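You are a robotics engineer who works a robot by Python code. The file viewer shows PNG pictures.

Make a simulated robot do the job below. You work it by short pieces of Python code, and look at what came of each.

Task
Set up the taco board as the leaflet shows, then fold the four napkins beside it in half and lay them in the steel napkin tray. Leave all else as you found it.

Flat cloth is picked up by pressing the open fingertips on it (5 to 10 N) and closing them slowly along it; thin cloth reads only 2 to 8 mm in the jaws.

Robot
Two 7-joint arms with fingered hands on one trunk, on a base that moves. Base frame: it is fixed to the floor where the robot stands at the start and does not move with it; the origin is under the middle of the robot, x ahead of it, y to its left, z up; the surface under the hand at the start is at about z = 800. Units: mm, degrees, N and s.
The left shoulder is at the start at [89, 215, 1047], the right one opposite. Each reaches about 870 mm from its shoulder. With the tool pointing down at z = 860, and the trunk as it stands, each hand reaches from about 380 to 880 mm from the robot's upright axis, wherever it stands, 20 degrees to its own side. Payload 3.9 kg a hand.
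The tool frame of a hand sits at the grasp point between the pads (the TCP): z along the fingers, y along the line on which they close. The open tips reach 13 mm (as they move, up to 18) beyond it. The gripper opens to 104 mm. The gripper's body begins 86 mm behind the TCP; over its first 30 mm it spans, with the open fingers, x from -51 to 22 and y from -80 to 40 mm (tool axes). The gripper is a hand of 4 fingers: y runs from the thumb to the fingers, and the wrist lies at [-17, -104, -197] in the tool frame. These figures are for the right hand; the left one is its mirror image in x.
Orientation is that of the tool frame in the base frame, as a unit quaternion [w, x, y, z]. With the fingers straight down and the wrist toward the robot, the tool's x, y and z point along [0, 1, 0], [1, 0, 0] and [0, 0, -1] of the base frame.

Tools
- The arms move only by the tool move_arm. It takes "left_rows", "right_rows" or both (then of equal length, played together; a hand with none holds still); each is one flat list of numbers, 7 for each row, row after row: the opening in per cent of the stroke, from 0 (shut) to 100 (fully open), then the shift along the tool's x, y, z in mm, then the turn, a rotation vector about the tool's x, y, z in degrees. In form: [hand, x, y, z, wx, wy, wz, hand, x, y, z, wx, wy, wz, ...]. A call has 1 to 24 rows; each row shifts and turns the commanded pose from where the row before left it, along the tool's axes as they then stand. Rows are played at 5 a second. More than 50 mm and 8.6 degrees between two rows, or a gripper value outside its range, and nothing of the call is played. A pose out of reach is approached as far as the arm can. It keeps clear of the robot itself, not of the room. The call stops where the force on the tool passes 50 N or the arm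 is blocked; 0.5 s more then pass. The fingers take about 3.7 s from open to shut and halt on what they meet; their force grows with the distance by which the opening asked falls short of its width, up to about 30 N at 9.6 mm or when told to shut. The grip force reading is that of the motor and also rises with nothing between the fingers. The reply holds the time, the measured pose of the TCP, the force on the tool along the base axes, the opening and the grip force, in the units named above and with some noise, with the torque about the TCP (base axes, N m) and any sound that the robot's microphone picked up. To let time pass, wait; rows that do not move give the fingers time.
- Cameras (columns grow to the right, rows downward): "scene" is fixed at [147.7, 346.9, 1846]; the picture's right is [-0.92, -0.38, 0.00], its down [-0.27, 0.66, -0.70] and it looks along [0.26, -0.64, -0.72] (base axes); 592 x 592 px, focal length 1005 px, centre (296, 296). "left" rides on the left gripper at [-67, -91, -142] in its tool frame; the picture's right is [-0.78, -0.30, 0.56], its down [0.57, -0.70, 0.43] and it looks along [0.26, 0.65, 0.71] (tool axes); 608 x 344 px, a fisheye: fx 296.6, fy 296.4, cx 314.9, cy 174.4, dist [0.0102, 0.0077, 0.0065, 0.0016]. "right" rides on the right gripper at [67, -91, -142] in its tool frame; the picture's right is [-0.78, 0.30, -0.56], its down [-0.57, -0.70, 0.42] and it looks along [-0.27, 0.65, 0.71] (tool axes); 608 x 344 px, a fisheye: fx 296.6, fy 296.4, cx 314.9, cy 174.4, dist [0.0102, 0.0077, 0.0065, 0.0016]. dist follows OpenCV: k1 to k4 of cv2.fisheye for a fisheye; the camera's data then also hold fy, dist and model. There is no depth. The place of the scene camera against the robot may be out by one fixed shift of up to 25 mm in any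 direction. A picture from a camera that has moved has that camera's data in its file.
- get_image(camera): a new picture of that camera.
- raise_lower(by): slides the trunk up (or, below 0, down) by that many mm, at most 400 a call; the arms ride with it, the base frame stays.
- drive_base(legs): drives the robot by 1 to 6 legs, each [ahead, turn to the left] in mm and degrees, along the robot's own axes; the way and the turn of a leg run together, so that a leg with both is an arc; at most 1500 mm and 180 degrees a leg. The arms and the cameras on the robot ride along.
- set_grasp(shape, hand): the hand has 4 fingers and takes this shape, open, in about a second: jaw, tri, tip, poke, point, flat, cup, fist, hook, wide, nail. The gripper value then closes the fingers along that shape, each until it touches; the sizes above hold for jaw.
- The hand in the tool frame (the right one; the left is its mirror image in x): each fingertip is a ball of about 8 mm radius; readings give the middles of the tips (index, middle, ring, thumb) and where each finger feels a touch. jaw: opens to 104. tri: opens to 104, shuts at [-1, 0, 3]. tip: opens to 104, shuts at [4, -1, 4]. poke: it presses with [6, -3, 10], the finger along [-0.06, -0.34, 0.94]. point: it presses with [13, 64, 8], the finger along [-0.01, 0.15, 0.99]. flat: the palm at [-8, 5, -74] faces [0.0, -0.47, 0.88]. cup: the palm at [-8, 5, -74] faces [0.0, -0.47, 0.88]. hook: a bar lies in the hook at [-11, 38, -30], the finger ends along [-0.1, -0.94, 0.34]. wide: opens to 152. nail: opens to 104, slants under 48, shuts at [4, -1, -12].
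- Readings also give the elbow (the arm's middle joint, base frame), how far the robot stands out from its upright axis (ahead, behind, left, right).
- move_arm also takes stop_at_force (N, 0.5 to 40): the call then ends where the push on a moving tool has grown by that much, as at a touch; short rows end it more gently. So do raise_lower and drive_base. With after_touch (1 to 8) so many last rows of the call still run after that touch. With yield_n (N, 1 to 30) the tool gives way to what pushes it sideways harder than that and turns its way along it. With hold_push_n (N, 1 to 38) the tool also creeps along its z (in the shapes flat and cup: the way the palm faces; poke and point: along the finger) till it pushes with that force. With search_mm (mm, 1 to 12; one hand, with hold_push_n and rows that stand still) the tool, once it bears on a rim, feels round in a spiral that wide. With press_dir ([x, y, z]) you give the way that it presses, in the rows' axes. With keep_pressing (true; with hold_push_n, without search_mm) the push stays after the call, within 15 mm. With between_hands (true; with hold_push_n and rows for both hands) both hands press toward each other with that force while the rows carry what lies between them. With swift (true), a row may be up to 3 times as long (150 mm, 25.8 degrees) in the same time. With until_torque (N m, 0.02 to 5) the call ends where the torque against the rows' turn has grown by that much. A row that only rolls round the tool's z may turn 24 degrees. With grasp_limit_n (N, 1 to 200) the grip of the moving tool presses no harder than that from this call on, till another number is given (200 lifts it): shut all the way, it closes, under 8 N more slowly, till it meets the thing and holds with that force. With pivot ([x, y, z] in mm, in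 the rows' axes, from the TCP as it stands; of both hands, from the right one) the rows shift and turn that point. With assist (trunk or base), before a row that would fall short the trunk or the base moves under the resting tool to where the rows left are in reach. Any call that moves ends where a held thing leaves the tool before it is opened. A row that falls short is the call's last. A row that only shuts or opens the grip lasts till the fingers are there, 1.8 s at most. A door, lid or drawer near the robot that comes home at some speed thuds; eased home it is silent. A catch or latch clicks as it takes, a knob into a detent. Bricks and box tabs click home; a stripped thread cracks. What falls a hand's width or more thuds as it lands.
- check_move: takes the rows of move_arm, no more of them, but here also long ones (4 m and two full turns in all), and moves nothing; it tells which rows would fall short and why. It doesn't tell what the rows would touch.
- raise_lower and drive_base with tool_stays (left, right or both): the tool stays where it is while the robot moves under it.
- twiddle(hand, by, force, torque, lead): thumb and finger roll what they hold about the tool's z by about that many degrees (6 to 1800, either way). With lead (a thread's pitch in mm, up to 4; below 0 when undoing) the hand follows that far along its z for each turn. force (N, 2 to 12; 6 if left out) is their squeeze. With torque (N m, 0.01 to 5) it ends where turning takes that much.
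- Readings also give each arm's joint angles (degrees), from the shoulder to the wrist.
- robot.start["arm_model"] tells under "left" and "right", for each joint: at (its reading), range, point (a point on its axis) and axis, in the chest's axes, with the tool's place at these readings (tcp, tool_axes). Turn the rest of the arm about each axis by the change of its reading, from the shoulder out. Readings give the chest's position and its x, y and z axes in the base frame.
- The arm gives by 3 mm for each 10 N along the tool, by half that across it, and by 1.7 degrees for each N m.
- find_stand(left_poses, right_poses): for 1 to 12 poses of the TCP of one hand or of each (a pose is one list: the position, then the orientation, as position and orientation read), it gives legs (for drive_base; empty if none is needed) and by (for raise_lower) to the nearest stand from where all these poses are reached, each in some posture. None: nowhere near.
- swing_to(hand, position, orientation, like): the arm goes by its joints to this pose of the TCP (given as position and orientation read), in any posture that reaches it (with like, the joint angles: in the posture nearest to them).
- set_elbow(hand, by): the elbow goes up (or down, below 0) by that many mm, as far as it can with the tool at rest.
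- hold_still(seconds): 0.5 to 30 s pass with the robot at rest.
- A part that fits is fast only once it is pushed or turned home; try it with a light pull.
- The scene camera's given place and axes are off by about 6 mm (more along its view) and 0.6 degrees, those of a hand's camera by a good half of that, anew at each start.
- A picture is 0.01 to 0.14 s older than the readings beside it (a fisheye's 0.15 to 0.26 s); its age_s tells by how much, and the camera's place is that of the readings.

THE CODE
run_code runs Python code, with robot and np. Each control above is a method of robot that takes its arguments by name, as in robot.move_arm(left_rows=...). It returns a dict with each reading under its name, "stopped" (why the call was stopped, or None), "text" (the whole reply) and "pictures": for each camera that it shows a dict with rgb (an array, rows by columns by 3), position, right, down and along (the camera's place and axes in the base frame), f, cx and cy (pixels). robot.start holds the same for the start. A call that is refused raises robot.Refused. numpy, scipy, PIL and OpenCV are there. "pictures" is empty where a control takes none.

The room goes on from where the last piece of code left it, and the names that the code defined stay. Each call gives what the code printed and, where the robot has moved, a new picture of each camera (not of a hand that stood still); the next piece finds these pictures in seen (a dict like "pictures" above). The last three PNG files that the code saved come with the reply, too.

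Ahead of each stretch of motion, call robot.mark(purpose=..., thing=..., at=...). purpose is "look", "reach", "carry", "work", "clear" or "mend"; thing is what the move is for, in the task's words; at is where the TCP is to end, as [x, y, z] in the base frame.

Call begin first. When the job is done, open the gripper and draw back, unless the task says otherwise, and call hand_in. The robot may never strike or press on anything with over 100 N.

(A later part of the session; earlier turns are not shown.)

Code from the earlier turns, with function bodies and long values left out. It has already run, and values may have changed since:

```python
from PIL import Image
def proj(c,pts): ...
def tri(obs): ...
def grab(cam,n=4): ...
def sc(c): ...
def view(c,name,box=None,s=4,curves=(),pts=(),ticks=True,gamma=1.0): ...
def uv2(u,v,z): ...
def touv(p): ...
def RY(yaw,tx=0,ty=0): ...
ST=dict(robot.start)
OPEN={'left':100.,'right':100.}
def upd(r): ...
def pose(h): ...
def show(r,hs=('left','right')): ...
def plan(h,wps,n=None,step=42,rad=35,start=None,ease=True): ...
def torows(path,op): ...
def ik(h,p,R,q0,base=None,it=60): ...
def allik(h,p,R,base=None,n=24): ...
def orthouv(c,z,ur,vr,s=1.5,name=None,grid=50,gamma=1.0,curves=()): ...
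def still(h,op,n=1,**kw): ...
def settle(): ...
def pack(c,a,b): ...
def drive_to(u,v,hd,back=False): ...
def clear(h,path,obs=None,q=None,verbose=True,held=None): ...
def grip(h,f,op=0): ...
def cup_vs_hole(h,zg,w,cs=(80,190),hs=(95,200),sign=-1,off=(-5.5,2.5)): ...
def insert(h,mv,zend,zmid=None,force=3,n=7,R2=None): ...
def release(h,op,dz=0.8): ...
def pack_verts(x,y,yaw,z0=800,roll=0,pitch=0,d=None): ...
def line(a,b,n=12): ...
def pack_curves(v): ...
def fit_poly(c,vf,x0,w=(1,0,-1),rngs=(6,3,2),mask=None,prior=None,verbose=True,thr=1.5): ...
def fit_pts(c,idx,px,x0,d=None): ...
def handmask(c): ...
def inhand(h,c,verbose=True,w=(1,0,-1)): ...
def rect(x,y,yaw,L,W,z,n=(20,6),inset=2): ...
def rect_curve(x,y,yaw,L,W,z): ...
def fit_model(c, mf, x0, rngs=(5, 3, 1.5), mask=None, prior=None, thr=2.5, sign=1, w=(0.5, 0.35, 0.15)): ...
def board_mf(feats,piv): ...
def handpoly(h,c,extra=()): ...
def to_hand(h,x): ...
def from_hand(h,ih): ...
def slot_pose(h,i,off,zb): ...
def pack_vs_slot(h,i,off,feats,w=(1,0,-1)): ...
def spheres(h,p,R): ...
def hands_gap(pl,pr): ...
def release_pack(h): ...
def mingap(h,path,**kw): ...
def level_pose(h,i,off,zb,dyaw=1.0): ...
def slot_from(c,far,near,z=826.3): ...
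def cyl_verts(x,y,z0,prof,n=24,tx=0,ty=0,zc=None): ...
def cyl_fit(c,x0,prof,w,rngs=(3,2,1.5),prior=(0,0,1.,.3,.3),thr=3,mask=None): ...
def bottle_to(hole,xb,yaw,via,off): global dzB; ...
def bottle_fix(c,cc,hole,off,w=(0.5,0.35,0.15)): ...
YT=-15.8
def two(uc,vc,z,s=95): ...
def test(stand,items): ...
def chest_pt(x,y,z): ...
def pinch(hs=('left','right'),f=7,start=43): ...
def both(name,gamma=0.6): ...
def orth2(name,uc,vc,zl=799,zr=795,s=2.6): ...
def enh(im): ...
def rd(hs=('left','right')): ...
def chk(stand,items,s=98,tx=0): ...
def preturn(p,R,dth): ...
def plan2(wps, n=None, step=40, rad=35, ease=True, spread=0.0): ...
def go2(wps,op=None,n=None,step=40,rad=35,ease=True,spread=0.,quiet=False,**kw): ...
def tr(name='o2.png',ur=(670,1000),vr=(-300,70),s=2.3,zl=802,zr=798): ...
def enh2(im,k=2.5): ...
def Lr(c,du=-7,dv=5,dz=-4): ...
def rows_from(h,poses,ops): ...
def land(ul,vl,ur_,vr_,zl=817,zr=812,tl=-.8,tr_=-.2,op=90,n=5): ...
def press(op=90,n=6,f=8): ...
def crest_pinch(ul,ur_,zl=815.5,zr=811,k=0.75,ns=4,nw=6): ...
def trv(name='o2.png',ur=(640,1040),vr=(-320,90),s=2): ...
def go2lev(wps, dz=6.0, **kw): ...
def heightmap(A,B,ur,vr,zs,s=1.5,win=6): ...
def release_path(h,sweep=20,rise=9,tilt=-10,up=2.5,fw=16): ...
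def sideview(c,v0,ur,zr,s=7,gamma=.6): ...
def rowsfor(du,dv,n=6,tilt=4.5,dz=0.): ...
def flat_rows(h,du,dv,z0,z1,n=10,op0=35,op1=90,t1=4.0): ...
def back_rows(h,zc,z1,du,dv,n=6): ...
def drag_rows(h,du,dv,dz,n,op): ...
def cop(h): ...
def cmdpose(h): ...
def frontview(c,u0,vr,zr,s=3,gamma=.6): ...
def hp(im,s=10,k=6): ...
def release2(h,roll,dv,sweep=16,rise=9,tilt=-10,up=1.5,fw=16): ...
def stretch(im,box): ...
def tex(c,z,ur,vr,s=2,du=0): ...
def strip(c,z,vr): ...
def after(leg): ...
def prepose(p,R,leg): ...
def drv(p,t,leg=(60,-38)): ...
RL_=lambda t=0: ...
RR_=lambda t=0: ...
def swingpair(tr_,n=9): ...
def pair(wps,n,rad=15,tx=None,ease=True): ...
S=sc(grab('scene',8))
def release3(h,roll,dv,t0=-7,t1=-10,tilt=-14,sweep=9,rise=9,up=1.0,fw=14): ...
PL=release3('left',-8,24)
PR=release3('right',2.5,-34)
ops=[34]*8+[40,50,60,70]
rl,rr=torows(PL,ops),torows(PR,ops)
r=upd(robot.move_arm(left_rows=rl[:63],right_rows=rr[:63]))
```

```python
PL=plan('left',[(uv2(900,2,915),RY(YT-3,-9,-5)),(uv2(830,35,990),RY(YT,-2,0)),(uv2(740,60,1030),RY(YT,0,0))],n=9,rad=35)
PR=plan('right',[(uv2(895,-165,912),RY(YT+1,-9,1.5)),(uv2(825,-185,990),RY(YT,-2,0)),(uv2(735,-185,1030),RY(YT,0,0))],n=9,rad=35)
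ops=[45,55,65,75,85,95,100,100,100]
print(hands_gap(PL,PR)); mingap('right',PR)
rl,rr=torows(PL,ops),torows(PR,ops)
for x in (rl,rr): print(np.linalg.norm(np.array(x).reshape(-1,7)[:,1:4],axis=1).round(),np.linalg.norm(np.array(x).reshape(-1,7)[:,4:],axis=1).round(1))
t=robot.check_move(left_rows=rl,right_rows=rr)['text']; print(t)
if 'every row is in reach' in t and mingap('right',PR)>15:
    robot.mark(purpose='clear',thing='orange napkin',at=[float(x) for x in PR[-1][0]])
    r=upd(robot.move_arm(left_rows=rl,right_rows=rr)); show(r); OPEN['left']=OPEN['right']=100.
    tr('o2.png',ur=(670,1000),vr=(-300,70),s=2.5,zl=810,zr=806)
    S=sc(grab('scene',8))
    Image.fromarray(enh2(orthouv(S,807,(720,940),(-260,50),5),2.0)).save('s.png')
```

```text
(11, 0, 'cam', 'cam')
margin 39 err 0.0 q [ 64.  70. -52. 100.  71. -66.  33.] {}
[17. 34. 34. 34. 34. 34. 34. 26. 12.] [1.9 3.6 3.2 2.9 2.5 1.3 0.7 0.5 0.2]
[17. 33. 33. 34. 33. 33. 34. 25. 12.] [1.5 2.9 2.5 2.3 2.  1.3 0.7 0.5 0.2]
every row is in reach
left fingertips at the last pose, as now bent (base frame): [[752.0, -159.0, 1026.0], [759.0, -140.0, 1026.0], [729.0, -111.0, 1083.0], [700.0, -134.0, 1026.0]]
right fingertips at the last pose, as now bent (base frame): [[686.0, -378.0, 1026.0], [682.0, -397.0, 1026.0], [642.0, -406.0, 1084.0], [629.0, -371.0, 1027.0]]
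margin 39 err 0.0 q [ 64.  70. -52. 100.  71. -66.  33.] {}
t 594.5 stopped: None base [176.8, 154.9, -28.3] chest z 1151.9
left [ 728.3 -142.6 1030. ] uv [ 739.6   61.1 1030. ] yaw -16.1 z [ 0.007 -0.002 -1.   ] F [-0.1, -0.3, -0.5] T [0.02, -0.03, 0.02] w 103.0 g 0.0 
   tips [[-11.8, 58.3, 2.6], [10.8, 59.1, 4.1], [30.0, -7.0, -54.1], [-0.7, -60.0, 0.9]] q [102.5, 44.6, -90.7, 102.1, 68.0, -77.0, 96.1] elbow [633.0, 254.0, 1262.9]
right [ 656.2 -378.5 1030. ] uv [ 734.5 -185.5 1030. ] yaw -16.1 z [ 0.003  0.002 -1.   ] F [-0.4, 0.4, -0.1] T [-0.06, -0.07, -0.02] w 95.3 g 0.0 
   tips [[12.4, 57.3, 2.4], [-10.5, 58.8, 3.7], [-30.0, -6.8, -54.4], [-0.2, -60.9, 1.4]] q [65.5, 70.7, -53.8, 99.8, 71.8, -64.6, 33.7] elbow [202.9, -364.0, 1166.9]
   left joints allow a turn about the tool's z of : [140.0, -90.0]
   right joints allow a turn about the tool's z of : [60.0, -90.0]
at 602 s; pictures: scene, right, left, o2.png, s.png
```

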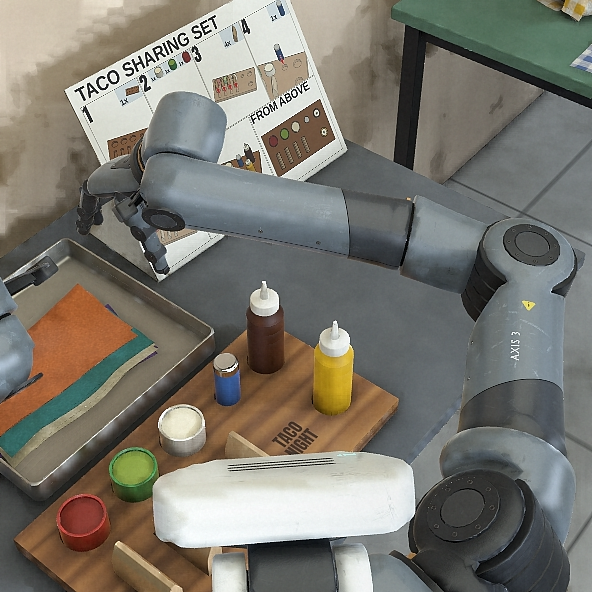

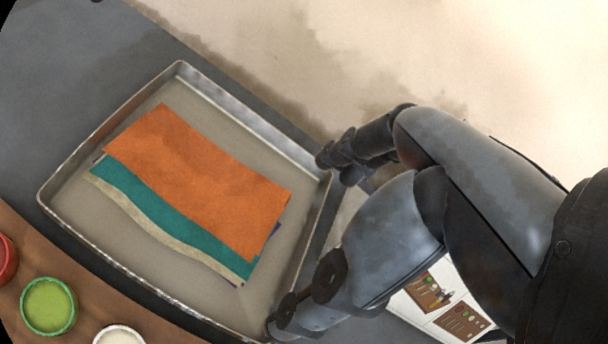

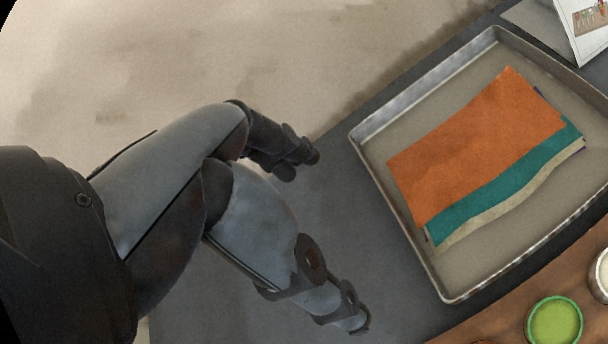

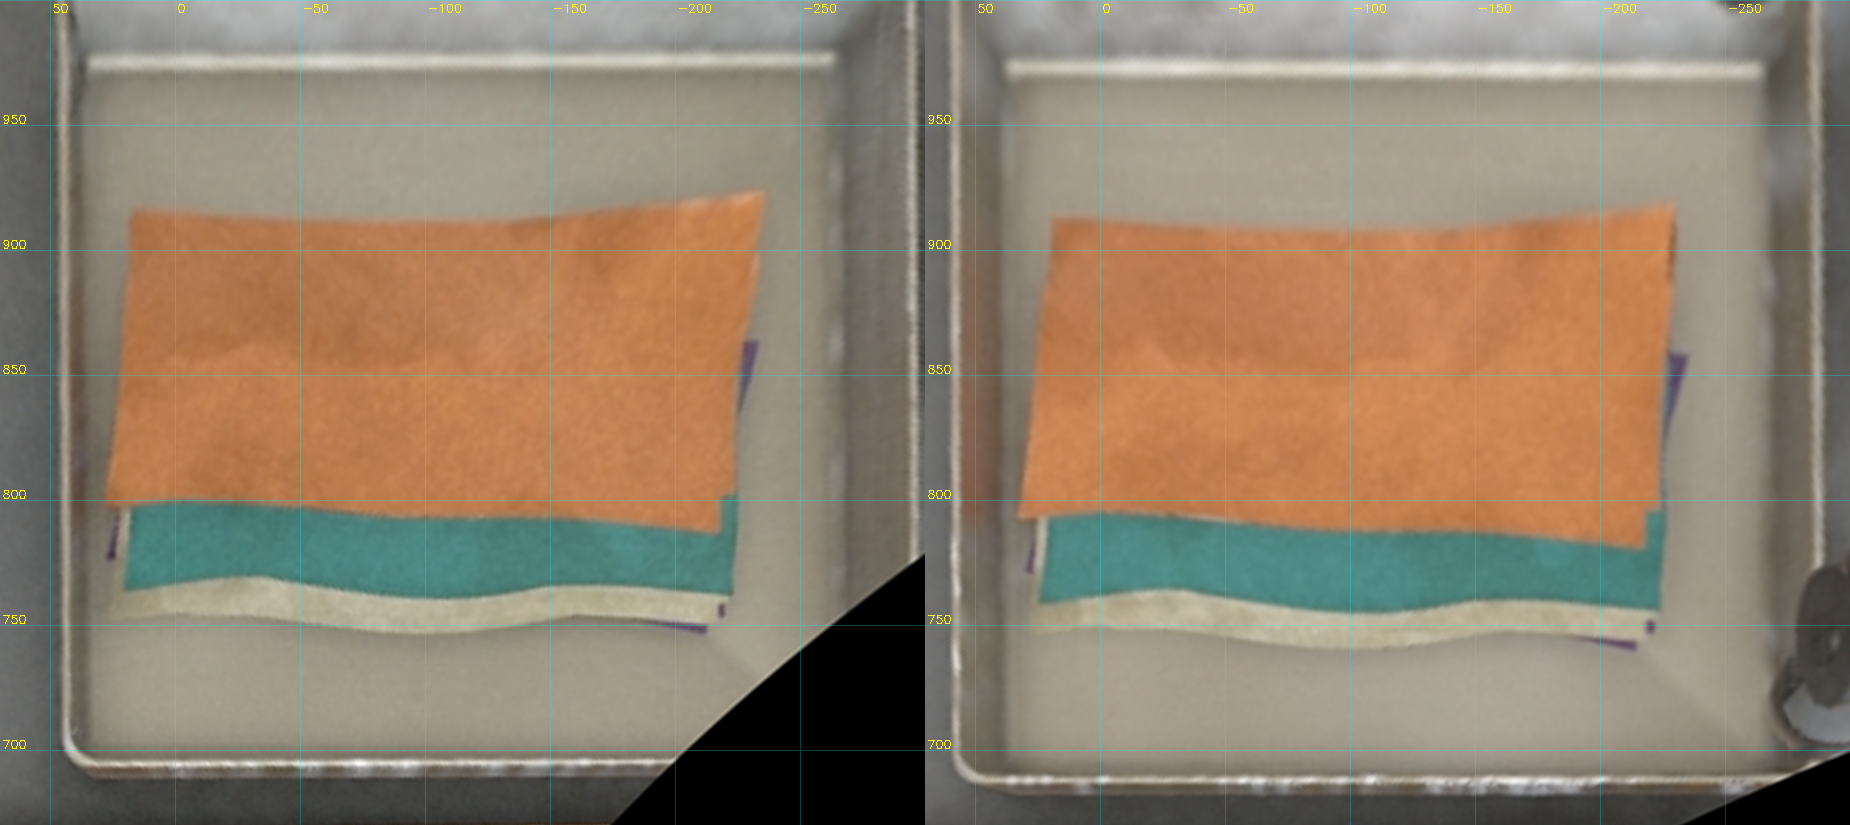

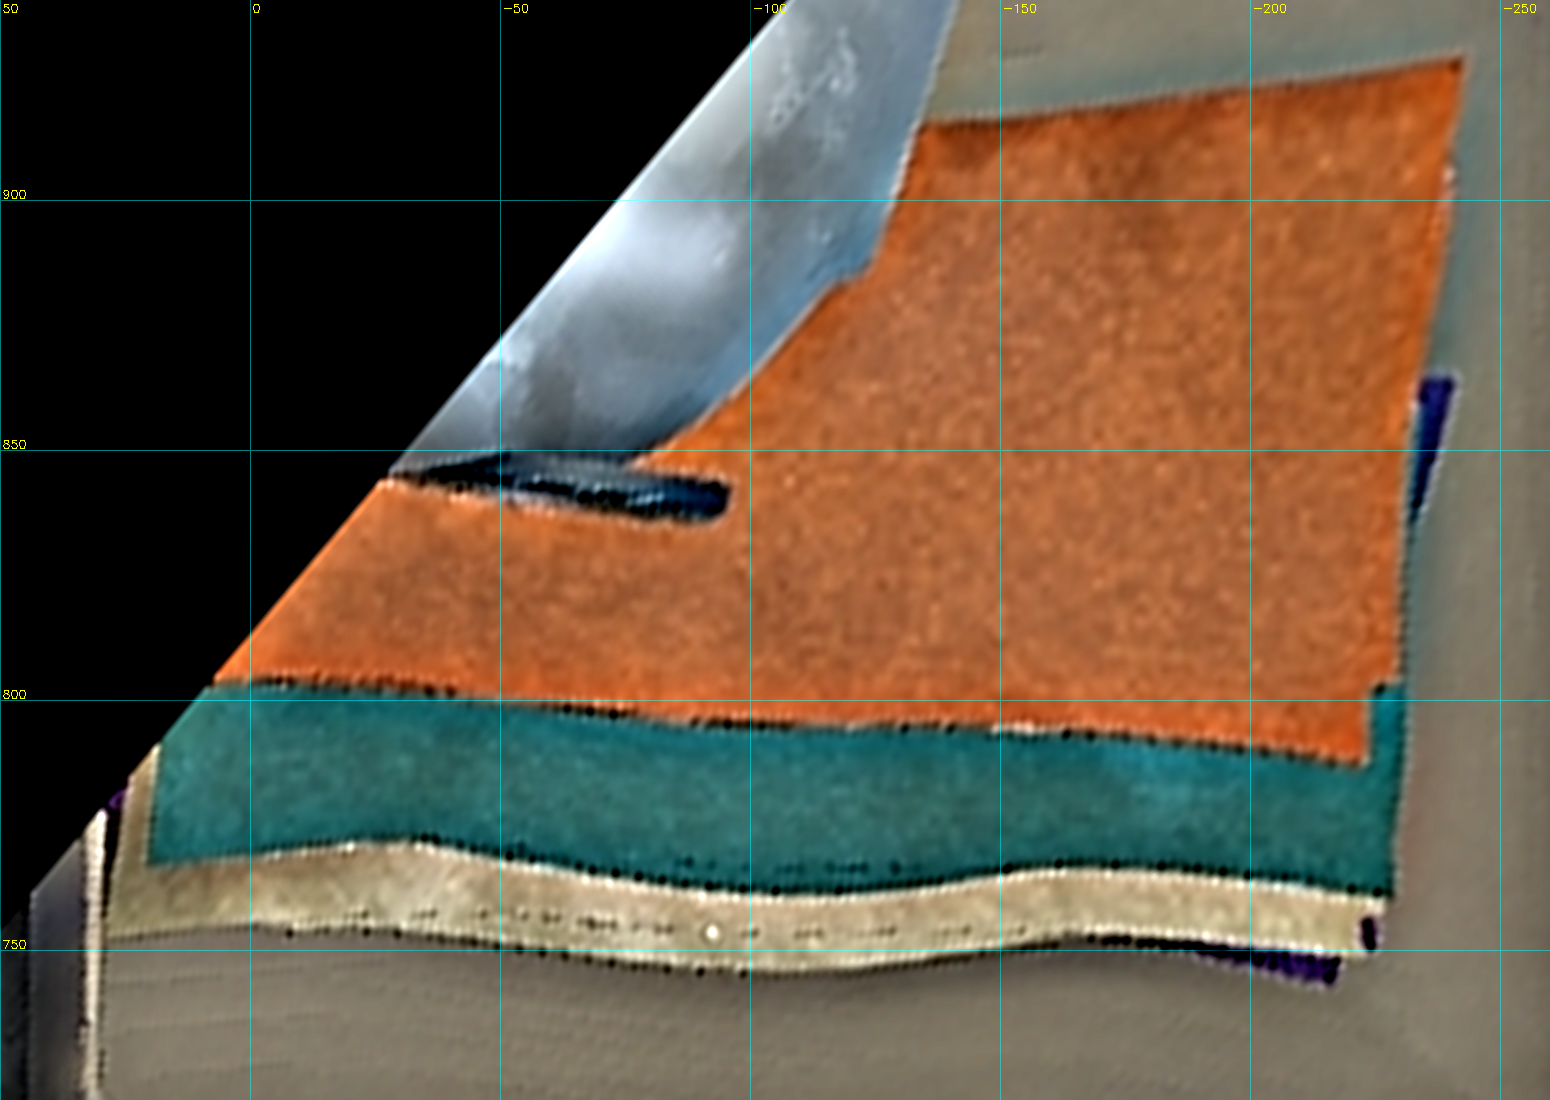

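```python
S=sc(grab('scene',8))
c=[k for k in ('S9','S8','S7') if isinstance(globals().get(k),dict)]; print(c)
box=(0,260,420,592)
Image.fromarray(np.hstack([view(S,None,box,2.3,ticks=False),view(globals()[c[0]],None,box,2.3,ticks=False)])).save('s.png')
Image.fromarray(np.hstack([view(S,None,(0,0,592,592),1.6,ticks=False),view(dict(robot.start['pictures']['scene']),None,(0,0,592,592),1.6,ticks=False)])).save('s2.png')
Lg,Rg=grab('left',3),grab('right',3)
P_=lambda c,z,u,v:proj(c,uv2(u,v,z))
print('far right corner',touv(tri([(Lg,*P_(Lg,810,923,-236)),(Rg,*P_(Rg,806,918,-229)),(S,*P_(S,807,928,-243))])[0]))
```

```text
['S9', 'S8', 'S7']
far right corner [ 897.9 -219.8  839.4]
at 611 s; pictures: s.png, s2.png
```

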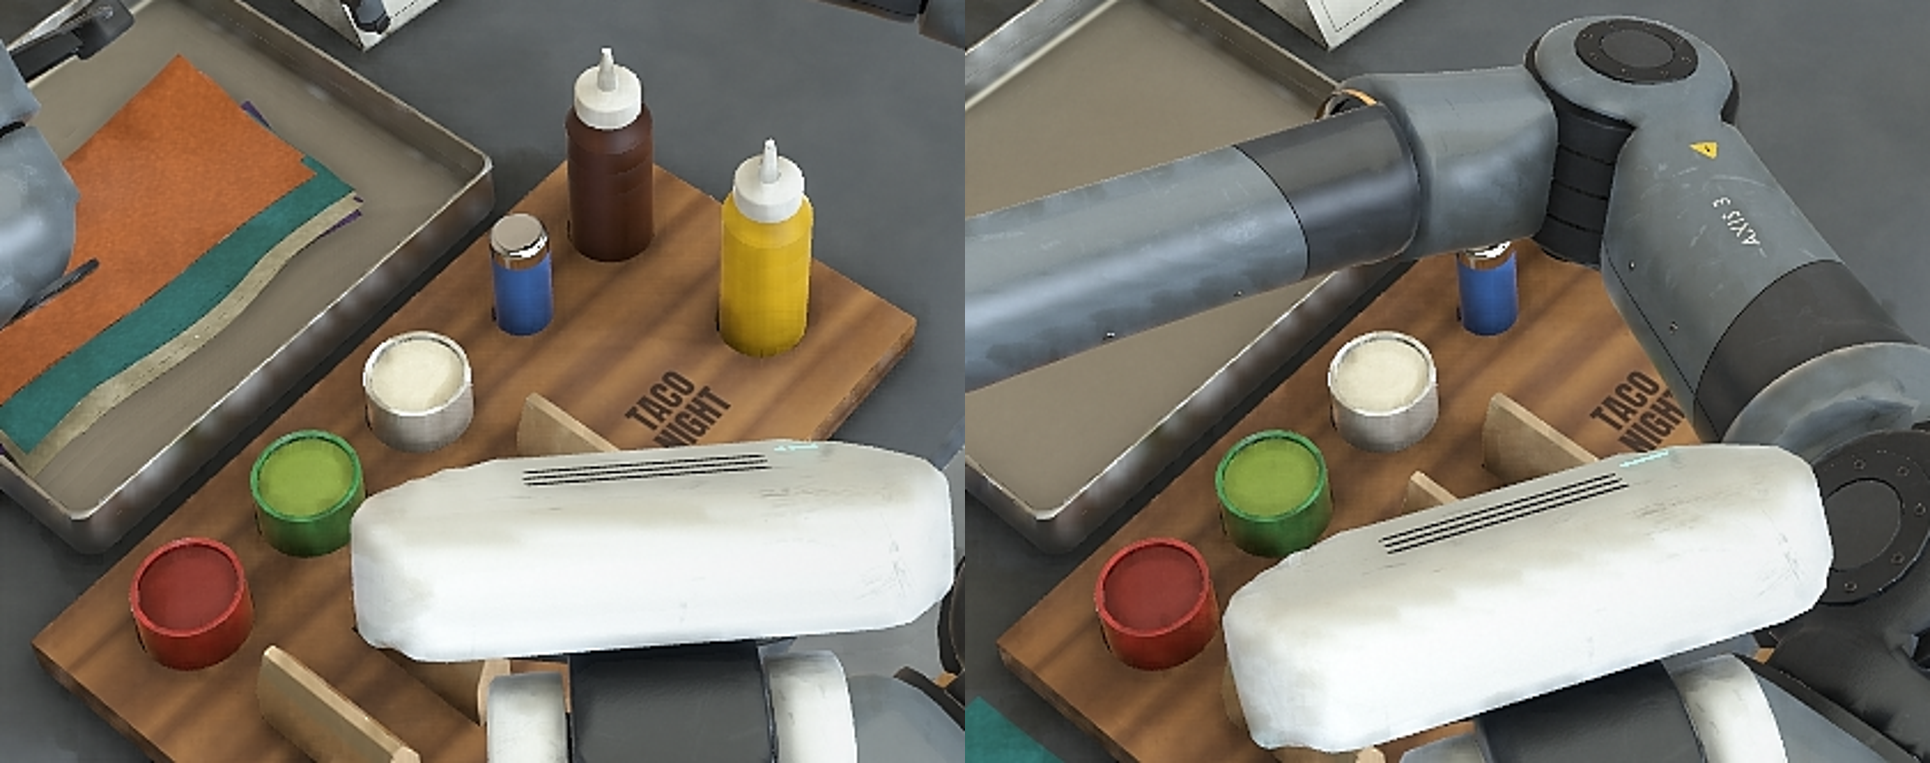

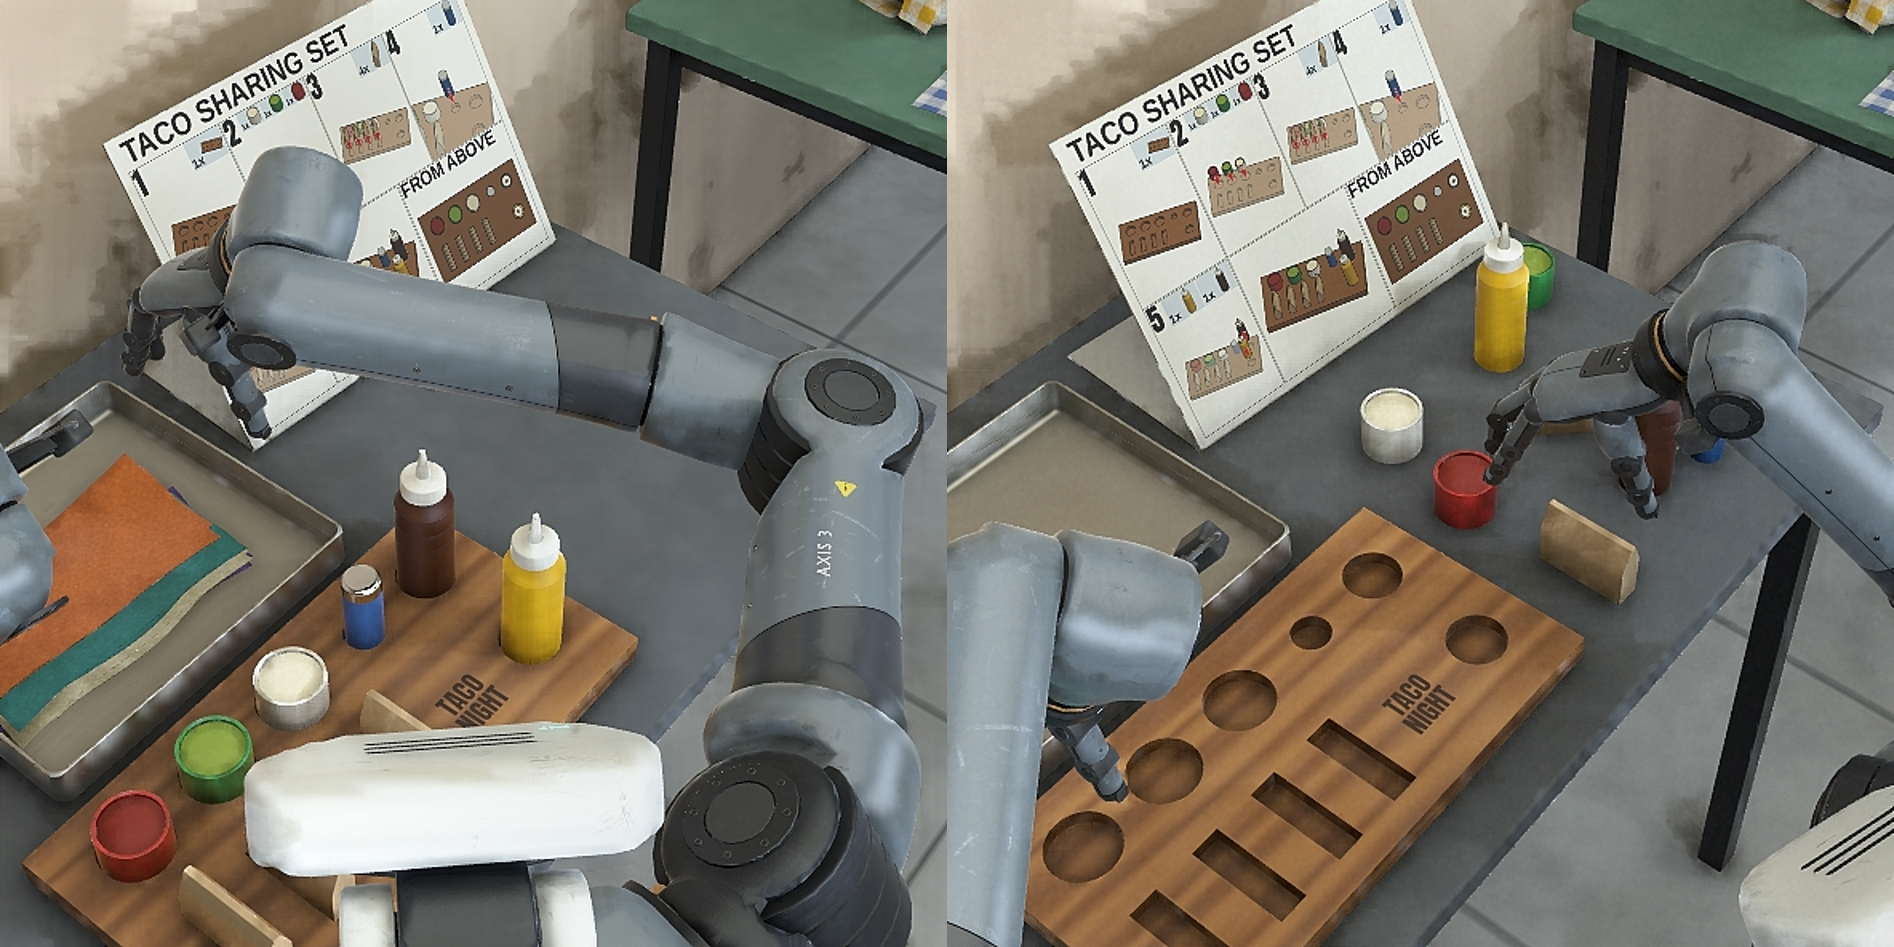

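```python
Lg,Rg=grab('left',8),grab('right',8)
a=enh2(view(Lg,None,(470,50,600,165),7,gamma=.8),1.6); b=enh2(view(Rg,None,(215,175,315,290),7,gamma=.8),1.6)
Image.fromarray(np.hstack([a,b])).save('b.png')
a=enh2(view(Lg,None,(370,140,470,260),7,gamma=.8),1.6); b=enh2(view(Rg,None,(75,85,195,205),7,gamma=.8),1.6)
Image.fromarray(np.hstack([a,b])).save('b2.png')
view(S,'s.png',(40,270,170,370),10,gamma=.8);
```

```text
at 619 s; pictures: b.png, b2.png, s.png
```

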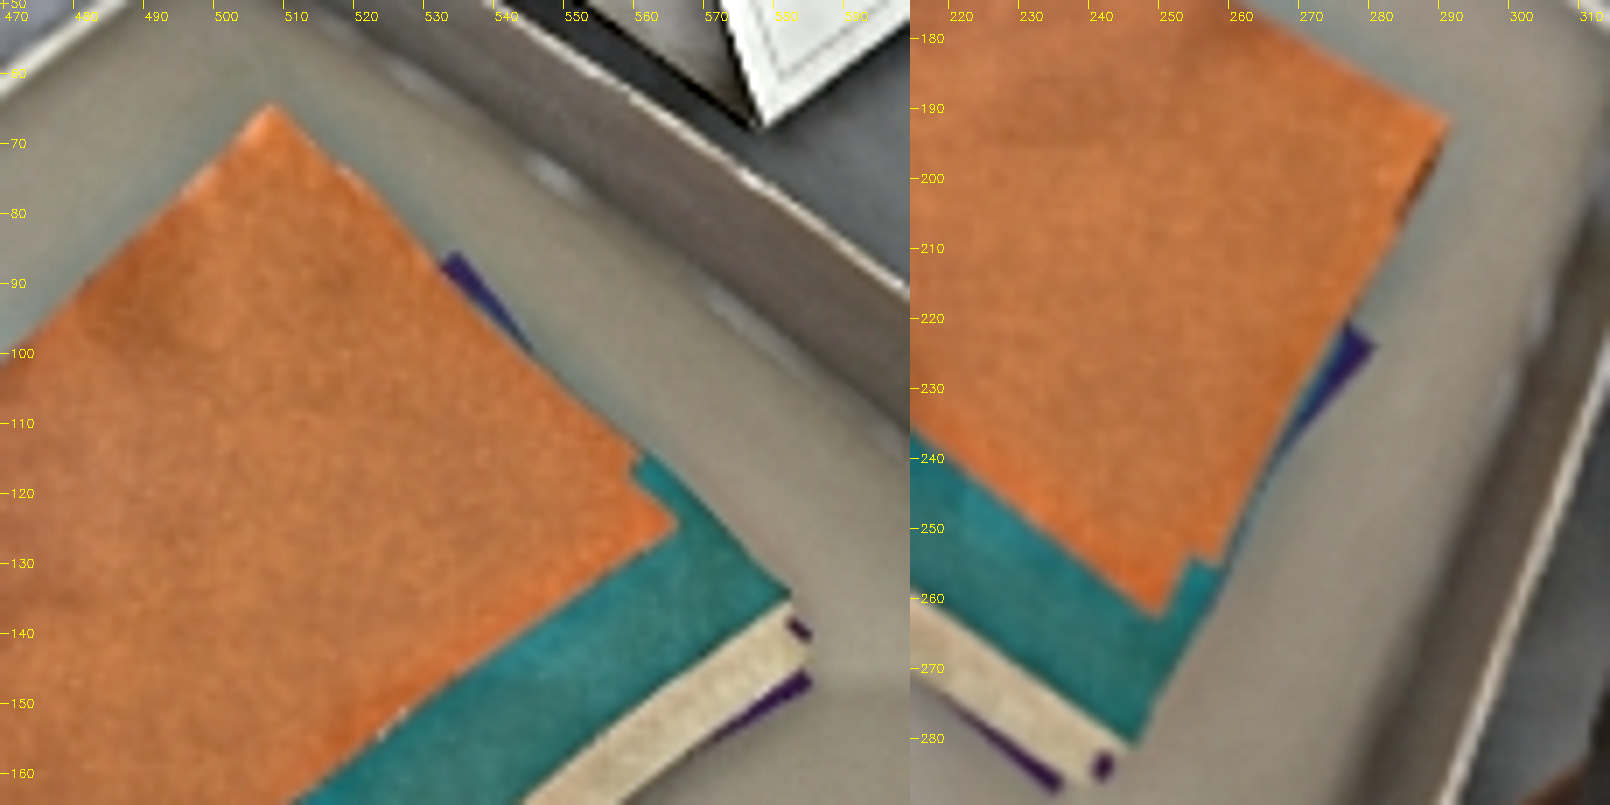

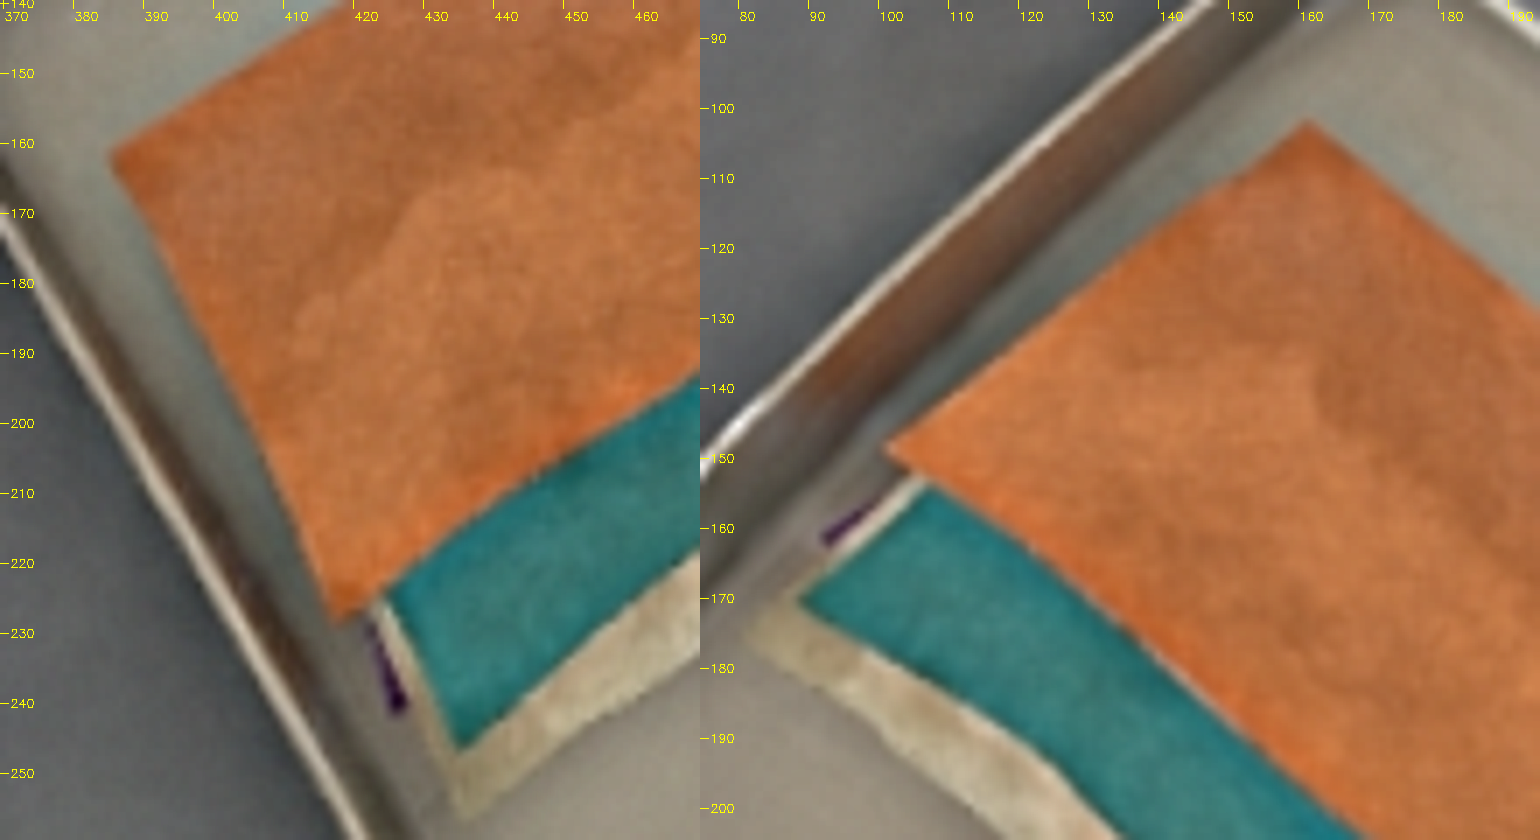

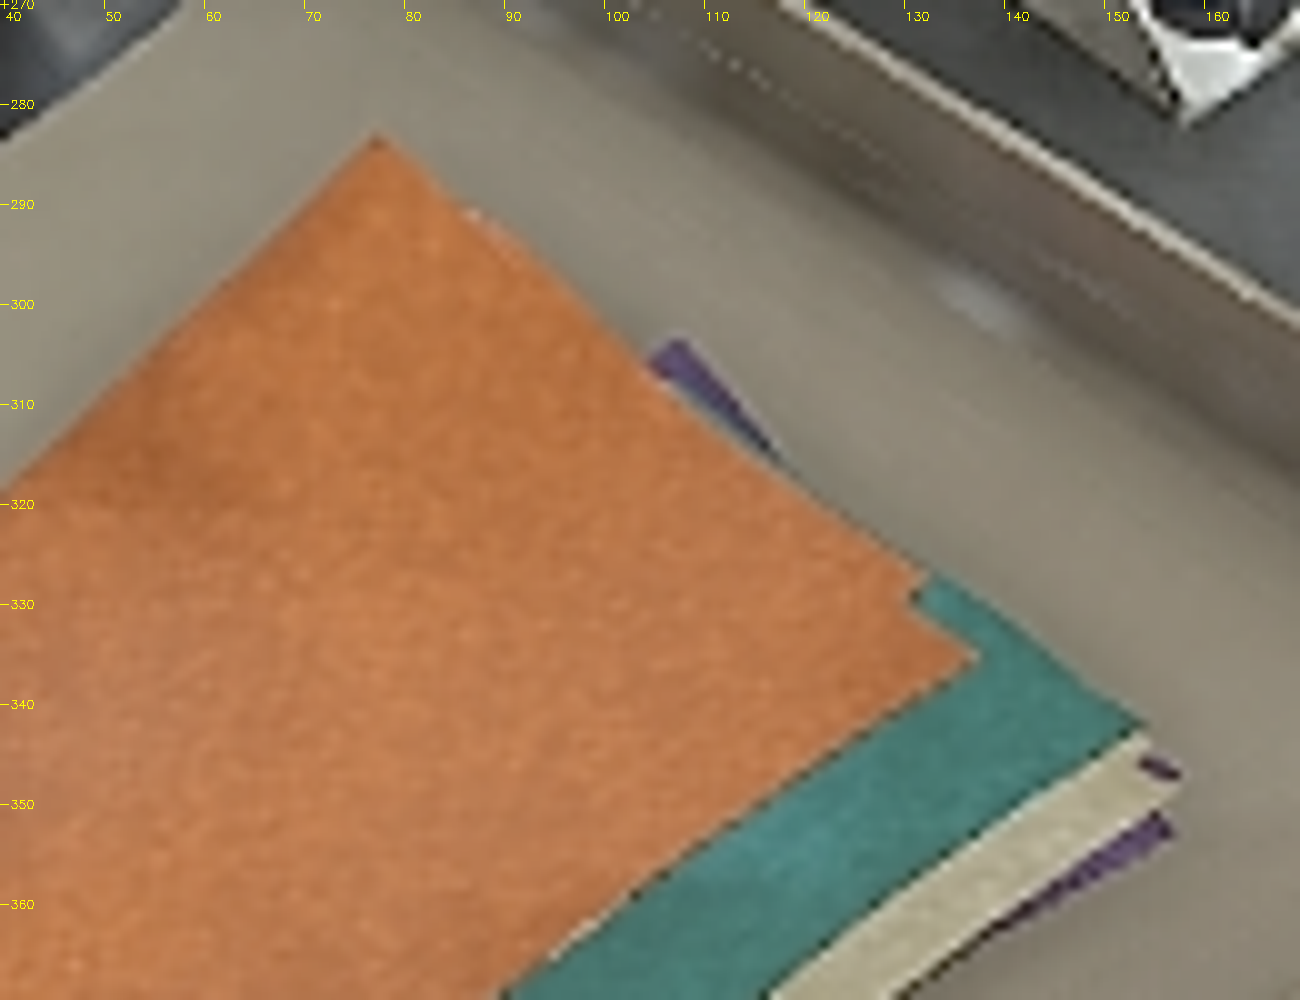

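```python
pts={'or farR':((508.0,63.8),(291.5,191.3),(77.0,282.3)),
'or nearR up':((566.5,124.2),(249.5,263.0),(137.5,335.0)),
'or nearR low':((561.5,114.5),(258.5,255.3),(132.5,326.7)),
'purple farR':((534.5,85.3),(281.0,223.7),(107.2,303.0)),
'teal nearR':((582.5,134.5),(246.3,281.3),(154.3,341.8)),
'purple nearR':((585.5,147.0),(235.5,287.5),(157,352.8)),
'or farL':((384.7,161.8),(161.0,101.3),None),
'or nearL':((417.3,228.7),(100.5,148.3),None),
'teal nearL':((434.7,246.7),(88.3,170.0),None),
'purple nearL':((426,241.7),(92,162),None)}
for k,(a,b,c) in pts.items():
    p,e=tri([(Lg,*a),(Rg,*b)]); s=f'{k:14s} LR {touv(p)}'
    if c: s+=f'  RS {touv(tri([(S,*c),(Rg,*b)])[0])}  LRS {touv(tri([(Lg,*a),(S,*c),(Rg,*b)])[0])}'
    print(s)
```

```text
or farR        LR [ 903.7 -221.2  831.9]  RS [ 881.5 -212.1  859.7]  LRS [ 897.5 -218.7  841.6]
or nearR up    LR [ 781.7 -215.1  813.5]  RS [ 771.4 -210.8  829.4]  LRS [ 780.2 -215.   817.2]
or nearR low   LR [ 798.1 -222.4  811.8]  RS [ 786.2 -216.6  831.1]  LRS [ 795.6 -221.3  817.7]
purple farR    LR [ 862.9 -235.2  805.6]  RS [ 842.9 -225.5  833.8]  LRS [ 858.4 -233.2  813.8]
teal nearR     LR [ 758.3 -222.6  809.7]  RS [ 750.  -219.3  822.6]  LRS [ 757.5 -223.3  811.5]
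purple nearR   LR [ 744.3 -213.8  806.8]  RS [ 738.2 -211.8  815.2]  LRS [ 744.1 -214.8  806.9]
or farL        LR [909.9  17.4 814.5]
or nearL       LR [789.4  27.1 822.9]
teal nearL     LR [757.9  20.2 820.3]
purple nearL   LR [771.9  26.8 812.8]
at 619 s; pictures: none, as the robot has not moved
```

```python
tipsR=np.array(ST['right_fingertips']); tm=(tipsR[0]+tipsR[1])/2; th=tipsR[3]
Rt=RY(YT,7,0)
def tcp_for(u,v,zb): return uv2(u,v,zb+8)-Rt.apply(tm)
Wp=[(tcp_for(862,-196,880),Rt),(tcp_for(876,-198,832),Rt),(tcp_for(891,-198,811),Rt)]
P1=plan('right',Wp[:2],n=8,rad=25,ease=False)
P1=P1+[(Wp[1][0]+(Wp[2][0]-Wp[1][0])*t,Rt) for t in (.4,.75,1.)]
P2=[P1[-1]]+[(tcp_for(891+min(i,5)*1.2,-198,811-1.5*i),Rt) for i in range(1,11)]
print('tcp end',touv(P2[-1][0]),'thumb',touv(P2[-1][0]+Rt.apply(th)))
mingap('right',P1+P2); print(hands_gap([pose('left')]*len(P1),P1))
r1,r2=torows(P1,100),torows(P2,100)
print(np.linalg.norm(np.array(r1).reshape(-1,7)[:,1:4],axis=1).round())
print(robot.check_move(right_rows=r1+r2)['text'])
q=ST['right_joint angles']
for p,R in P1+P2: q,e,pp,m=ik('right',p,R,q,it=25)
print(np.round(q),e,touv(pp[3]),touv(pp[5]))
```

```text
tcp end [ 839.8 -199.   814.1] thumb [ 779.1 -199.2  820.1]
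margin 35 err 0.0 q [ 68.  30. -62.  37.  72. -50.   7.] {}
(69, 0, 'cam', 'cam')
[25. 25. 25. 25. 25. 25. 25. 25. 10.  9.  6.]
every row is in reach
right fingertips at the last pose, as now bent (base frame): [[812.0, -423.0, 804.0], [807.0, -446.0, 803.0], [746.0, -449.0, 868.0], [697.0, -404.0, 820.0]]
[ 68.  30. -62.  37.  72. -50.   7.] 3.6526487824961886e-13 [ 417.8 -157.5 1083.9] [ 760.  -215.7 1021.9]
at 621 s; pictures: scene
```

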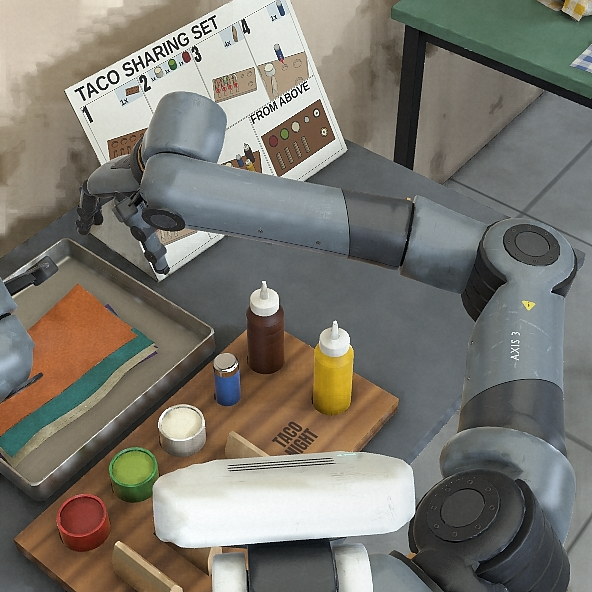

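```python
robot.mark(purpose='reach',thing='orange napkin',at=[float(x) for x in P1[-1][0]])
r=upd(robot.move_arm(right_rows=r1)); print(r['stopped'],touv(pose('right')[0]),ST['right_contact_force'])
if not r['stopped']:
    robot.mark(purpose='work',thing='orange napkin',at=[float(x) for x in P2[-1][0]])
    r=upd(robot.move_arm(right_rows=r2,stop_at_force=2.5))
show(r,('right',))
Lg,Rg=grab('left',4),grab('right',4)
Image.fromarray(np.hstack([view(Lg,None,(430,20,608,190),5,gamma=.7),view(Rg,None,(150,120,400,290),5,gamma=.7)])).save('b.png')
```

```text
None [ 833.6 -198.   828.4] [-0.9, 0.7, 0.2]
t 627.5 stopped: stopped in row 10 (right hand): the force on the tool changed by as much as was asked; the commanded pose now lies on the row's line, as far along as the tool got base [176.8, 154.9, -28.3] chest z 1151.8
right [ 754.5 -419.8  818.7] uv [ 840.3 -198.5  818.7] yaw -15.6 z [-0.118  0.03  -0.993] F [-1.0, 0.6, 0.8] T [-0.11, -0.14, -0.04] w 94.6 g 0.1 
   tips [[12.4, 57.3, 2.4], [-10.9, 60.1, 3.2], [-30.0, -6.8, -54.4], [-0.2, -60.9, 1.4]] q [68.1, 30.9, -62.5, 38.3, 72.5, -50.6, 7.2] elbow [358.1, -267.1, 1087.1]
   right joints allow a turn about the tool's z of : [50.0, 0.0]
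   stopped in row 10 (right hand) : the force on the tool changed by as much as was asked; the commanded pose now lies on the row's line, as far along as the tool got
at 631 s; pictures: scene, right
```

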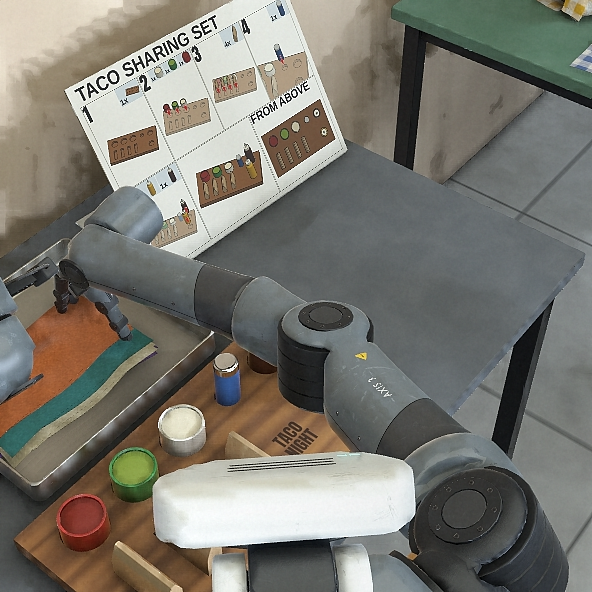

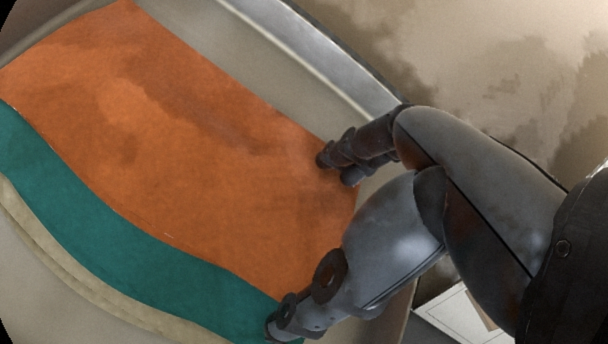

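View /workdir/runs/start0/b.png

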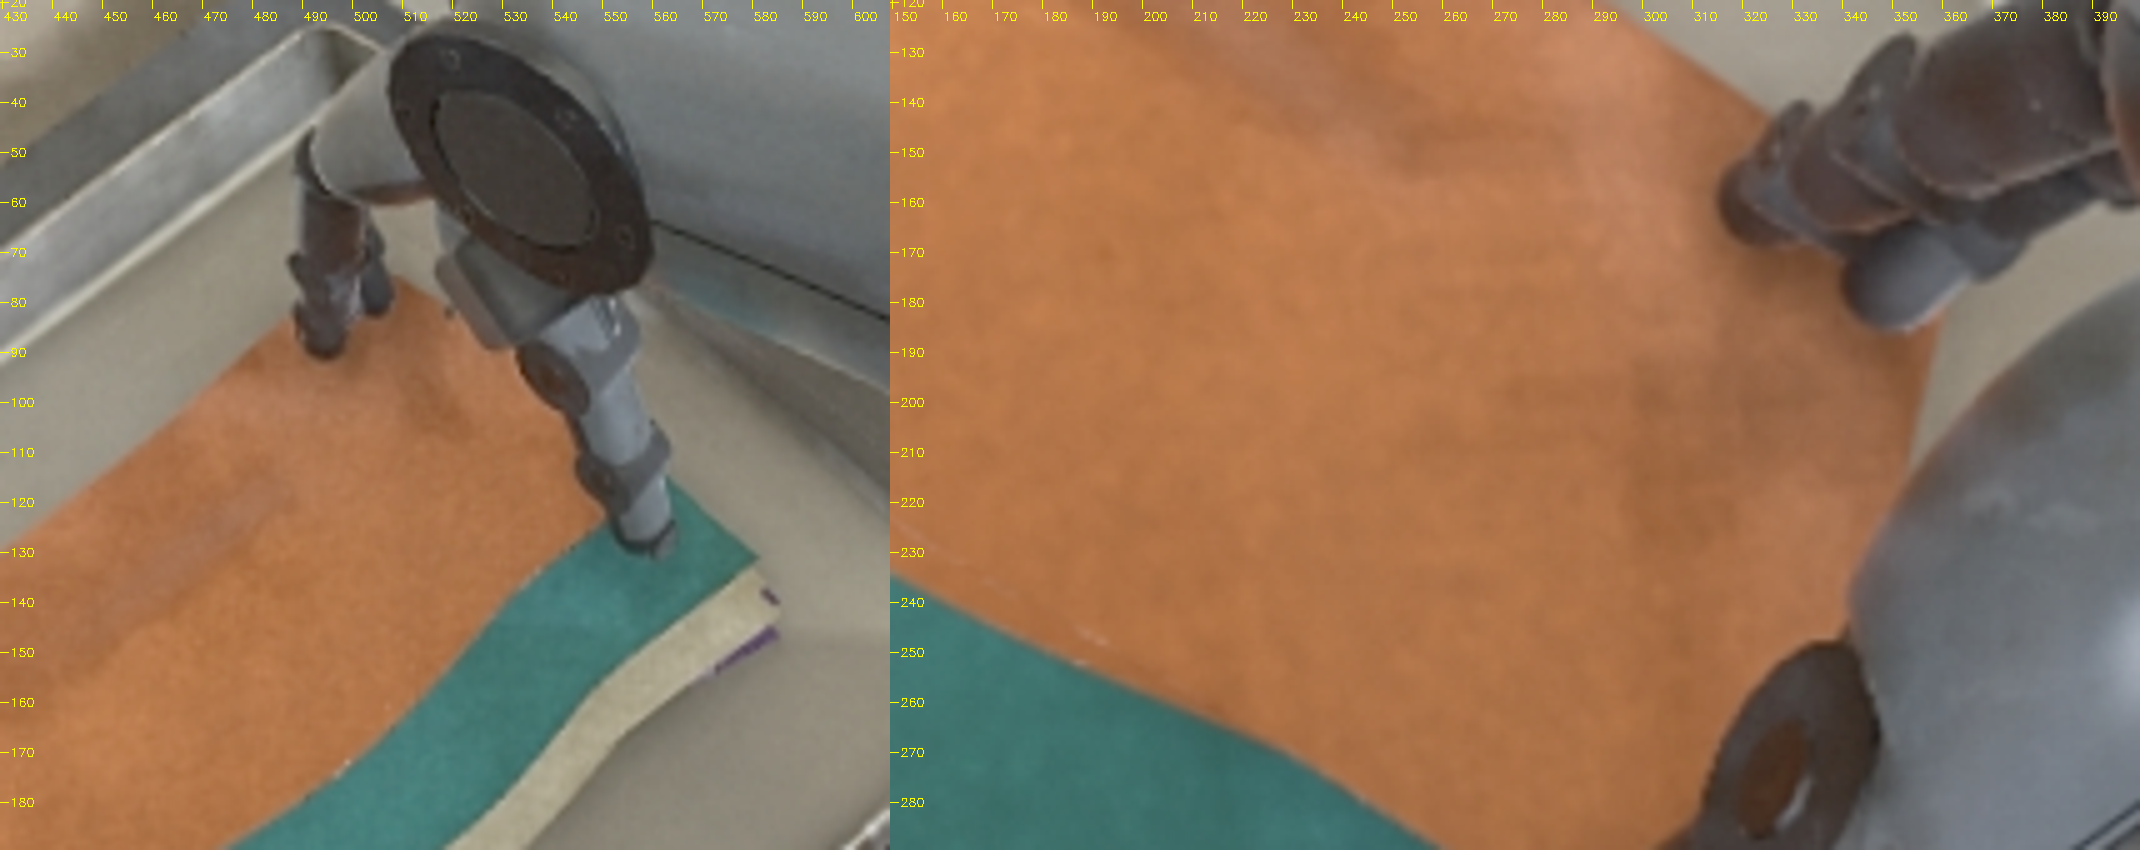

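```python
p,R=pose('right'); u,v,z=touv(p)
P0=[(p,R),(uv2(u,v,z+5),Rt),(uv2(u,v,z+16),Rt)]
P3=P0+plan('right',[(uv2(u-4,v+2,z+70),RY(YT,5,0)),(uv2(735,-185,1030),RY(YT,0,0))],n=8,rad=40,start=P0[-1])[1:]
r3=torows(P3,100); print(np.linalg.norm(np.array(r3).reshape(-1,7)[:,1:4],axis=1).round())
if mingap('right',P3)>15:
    robot.mark(purpose='clear',thing='orange napkin',at=[float(x) for x in P3[-1][0]])
    r=upd(robot.move_arm(right_rows=r3)); show(r,('right',))
    tr('o3.png',ur=(670,1000),vr=(-300,70),s=2.5,zl=810,zr=806)
    Lg,Rg=grab('left',5),grab('right',5)
    a=enh2(view(Lg,None,(470,50,600,165),7,gamma=.8),1.6); b=enh2(view(Rg,None,(215,175,315,290),7,gamma=.8),1.6)
    Image.fromarray(np.hstack([a,b])).save('b3.png')
```

```text
[ 5. 11. 17. 34. 34. 34. 34. 34. 26. 12.]
margin 36 err 0.0 q [ 64.  70. -52. 100.  71. -66.  33.] {}
t 634.2 stopped: None base [176.8, 154.9, -28.3] chest z 1152.1
right [ 656.5 -378.2 1029.5] uv [ 734.7 -185.2 1029.5] yaw -15.8 z [-0.001  0.004 -1.   ] F [-0.3, 0.6, 0.2] T [-0.07, -0.03, -0.04] w 95.3 g 0.2 
   tips [[12.4, 57.3, 2.4], [-10.9, 60.7, 4.2], [-30.0, -6.8, -54.4], [-0.2, -60.9, 1.4]] q [63.1, 69.1, -50.2, 99.4, 70.5, -66.5, 32.6] elbow [205.9, -363.2, 1157.1]
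   right joints allow a turn about the tool's z of : [60.0, -90.0]
at 642 s; pictures: scene, right, o3.png, b3.png
```

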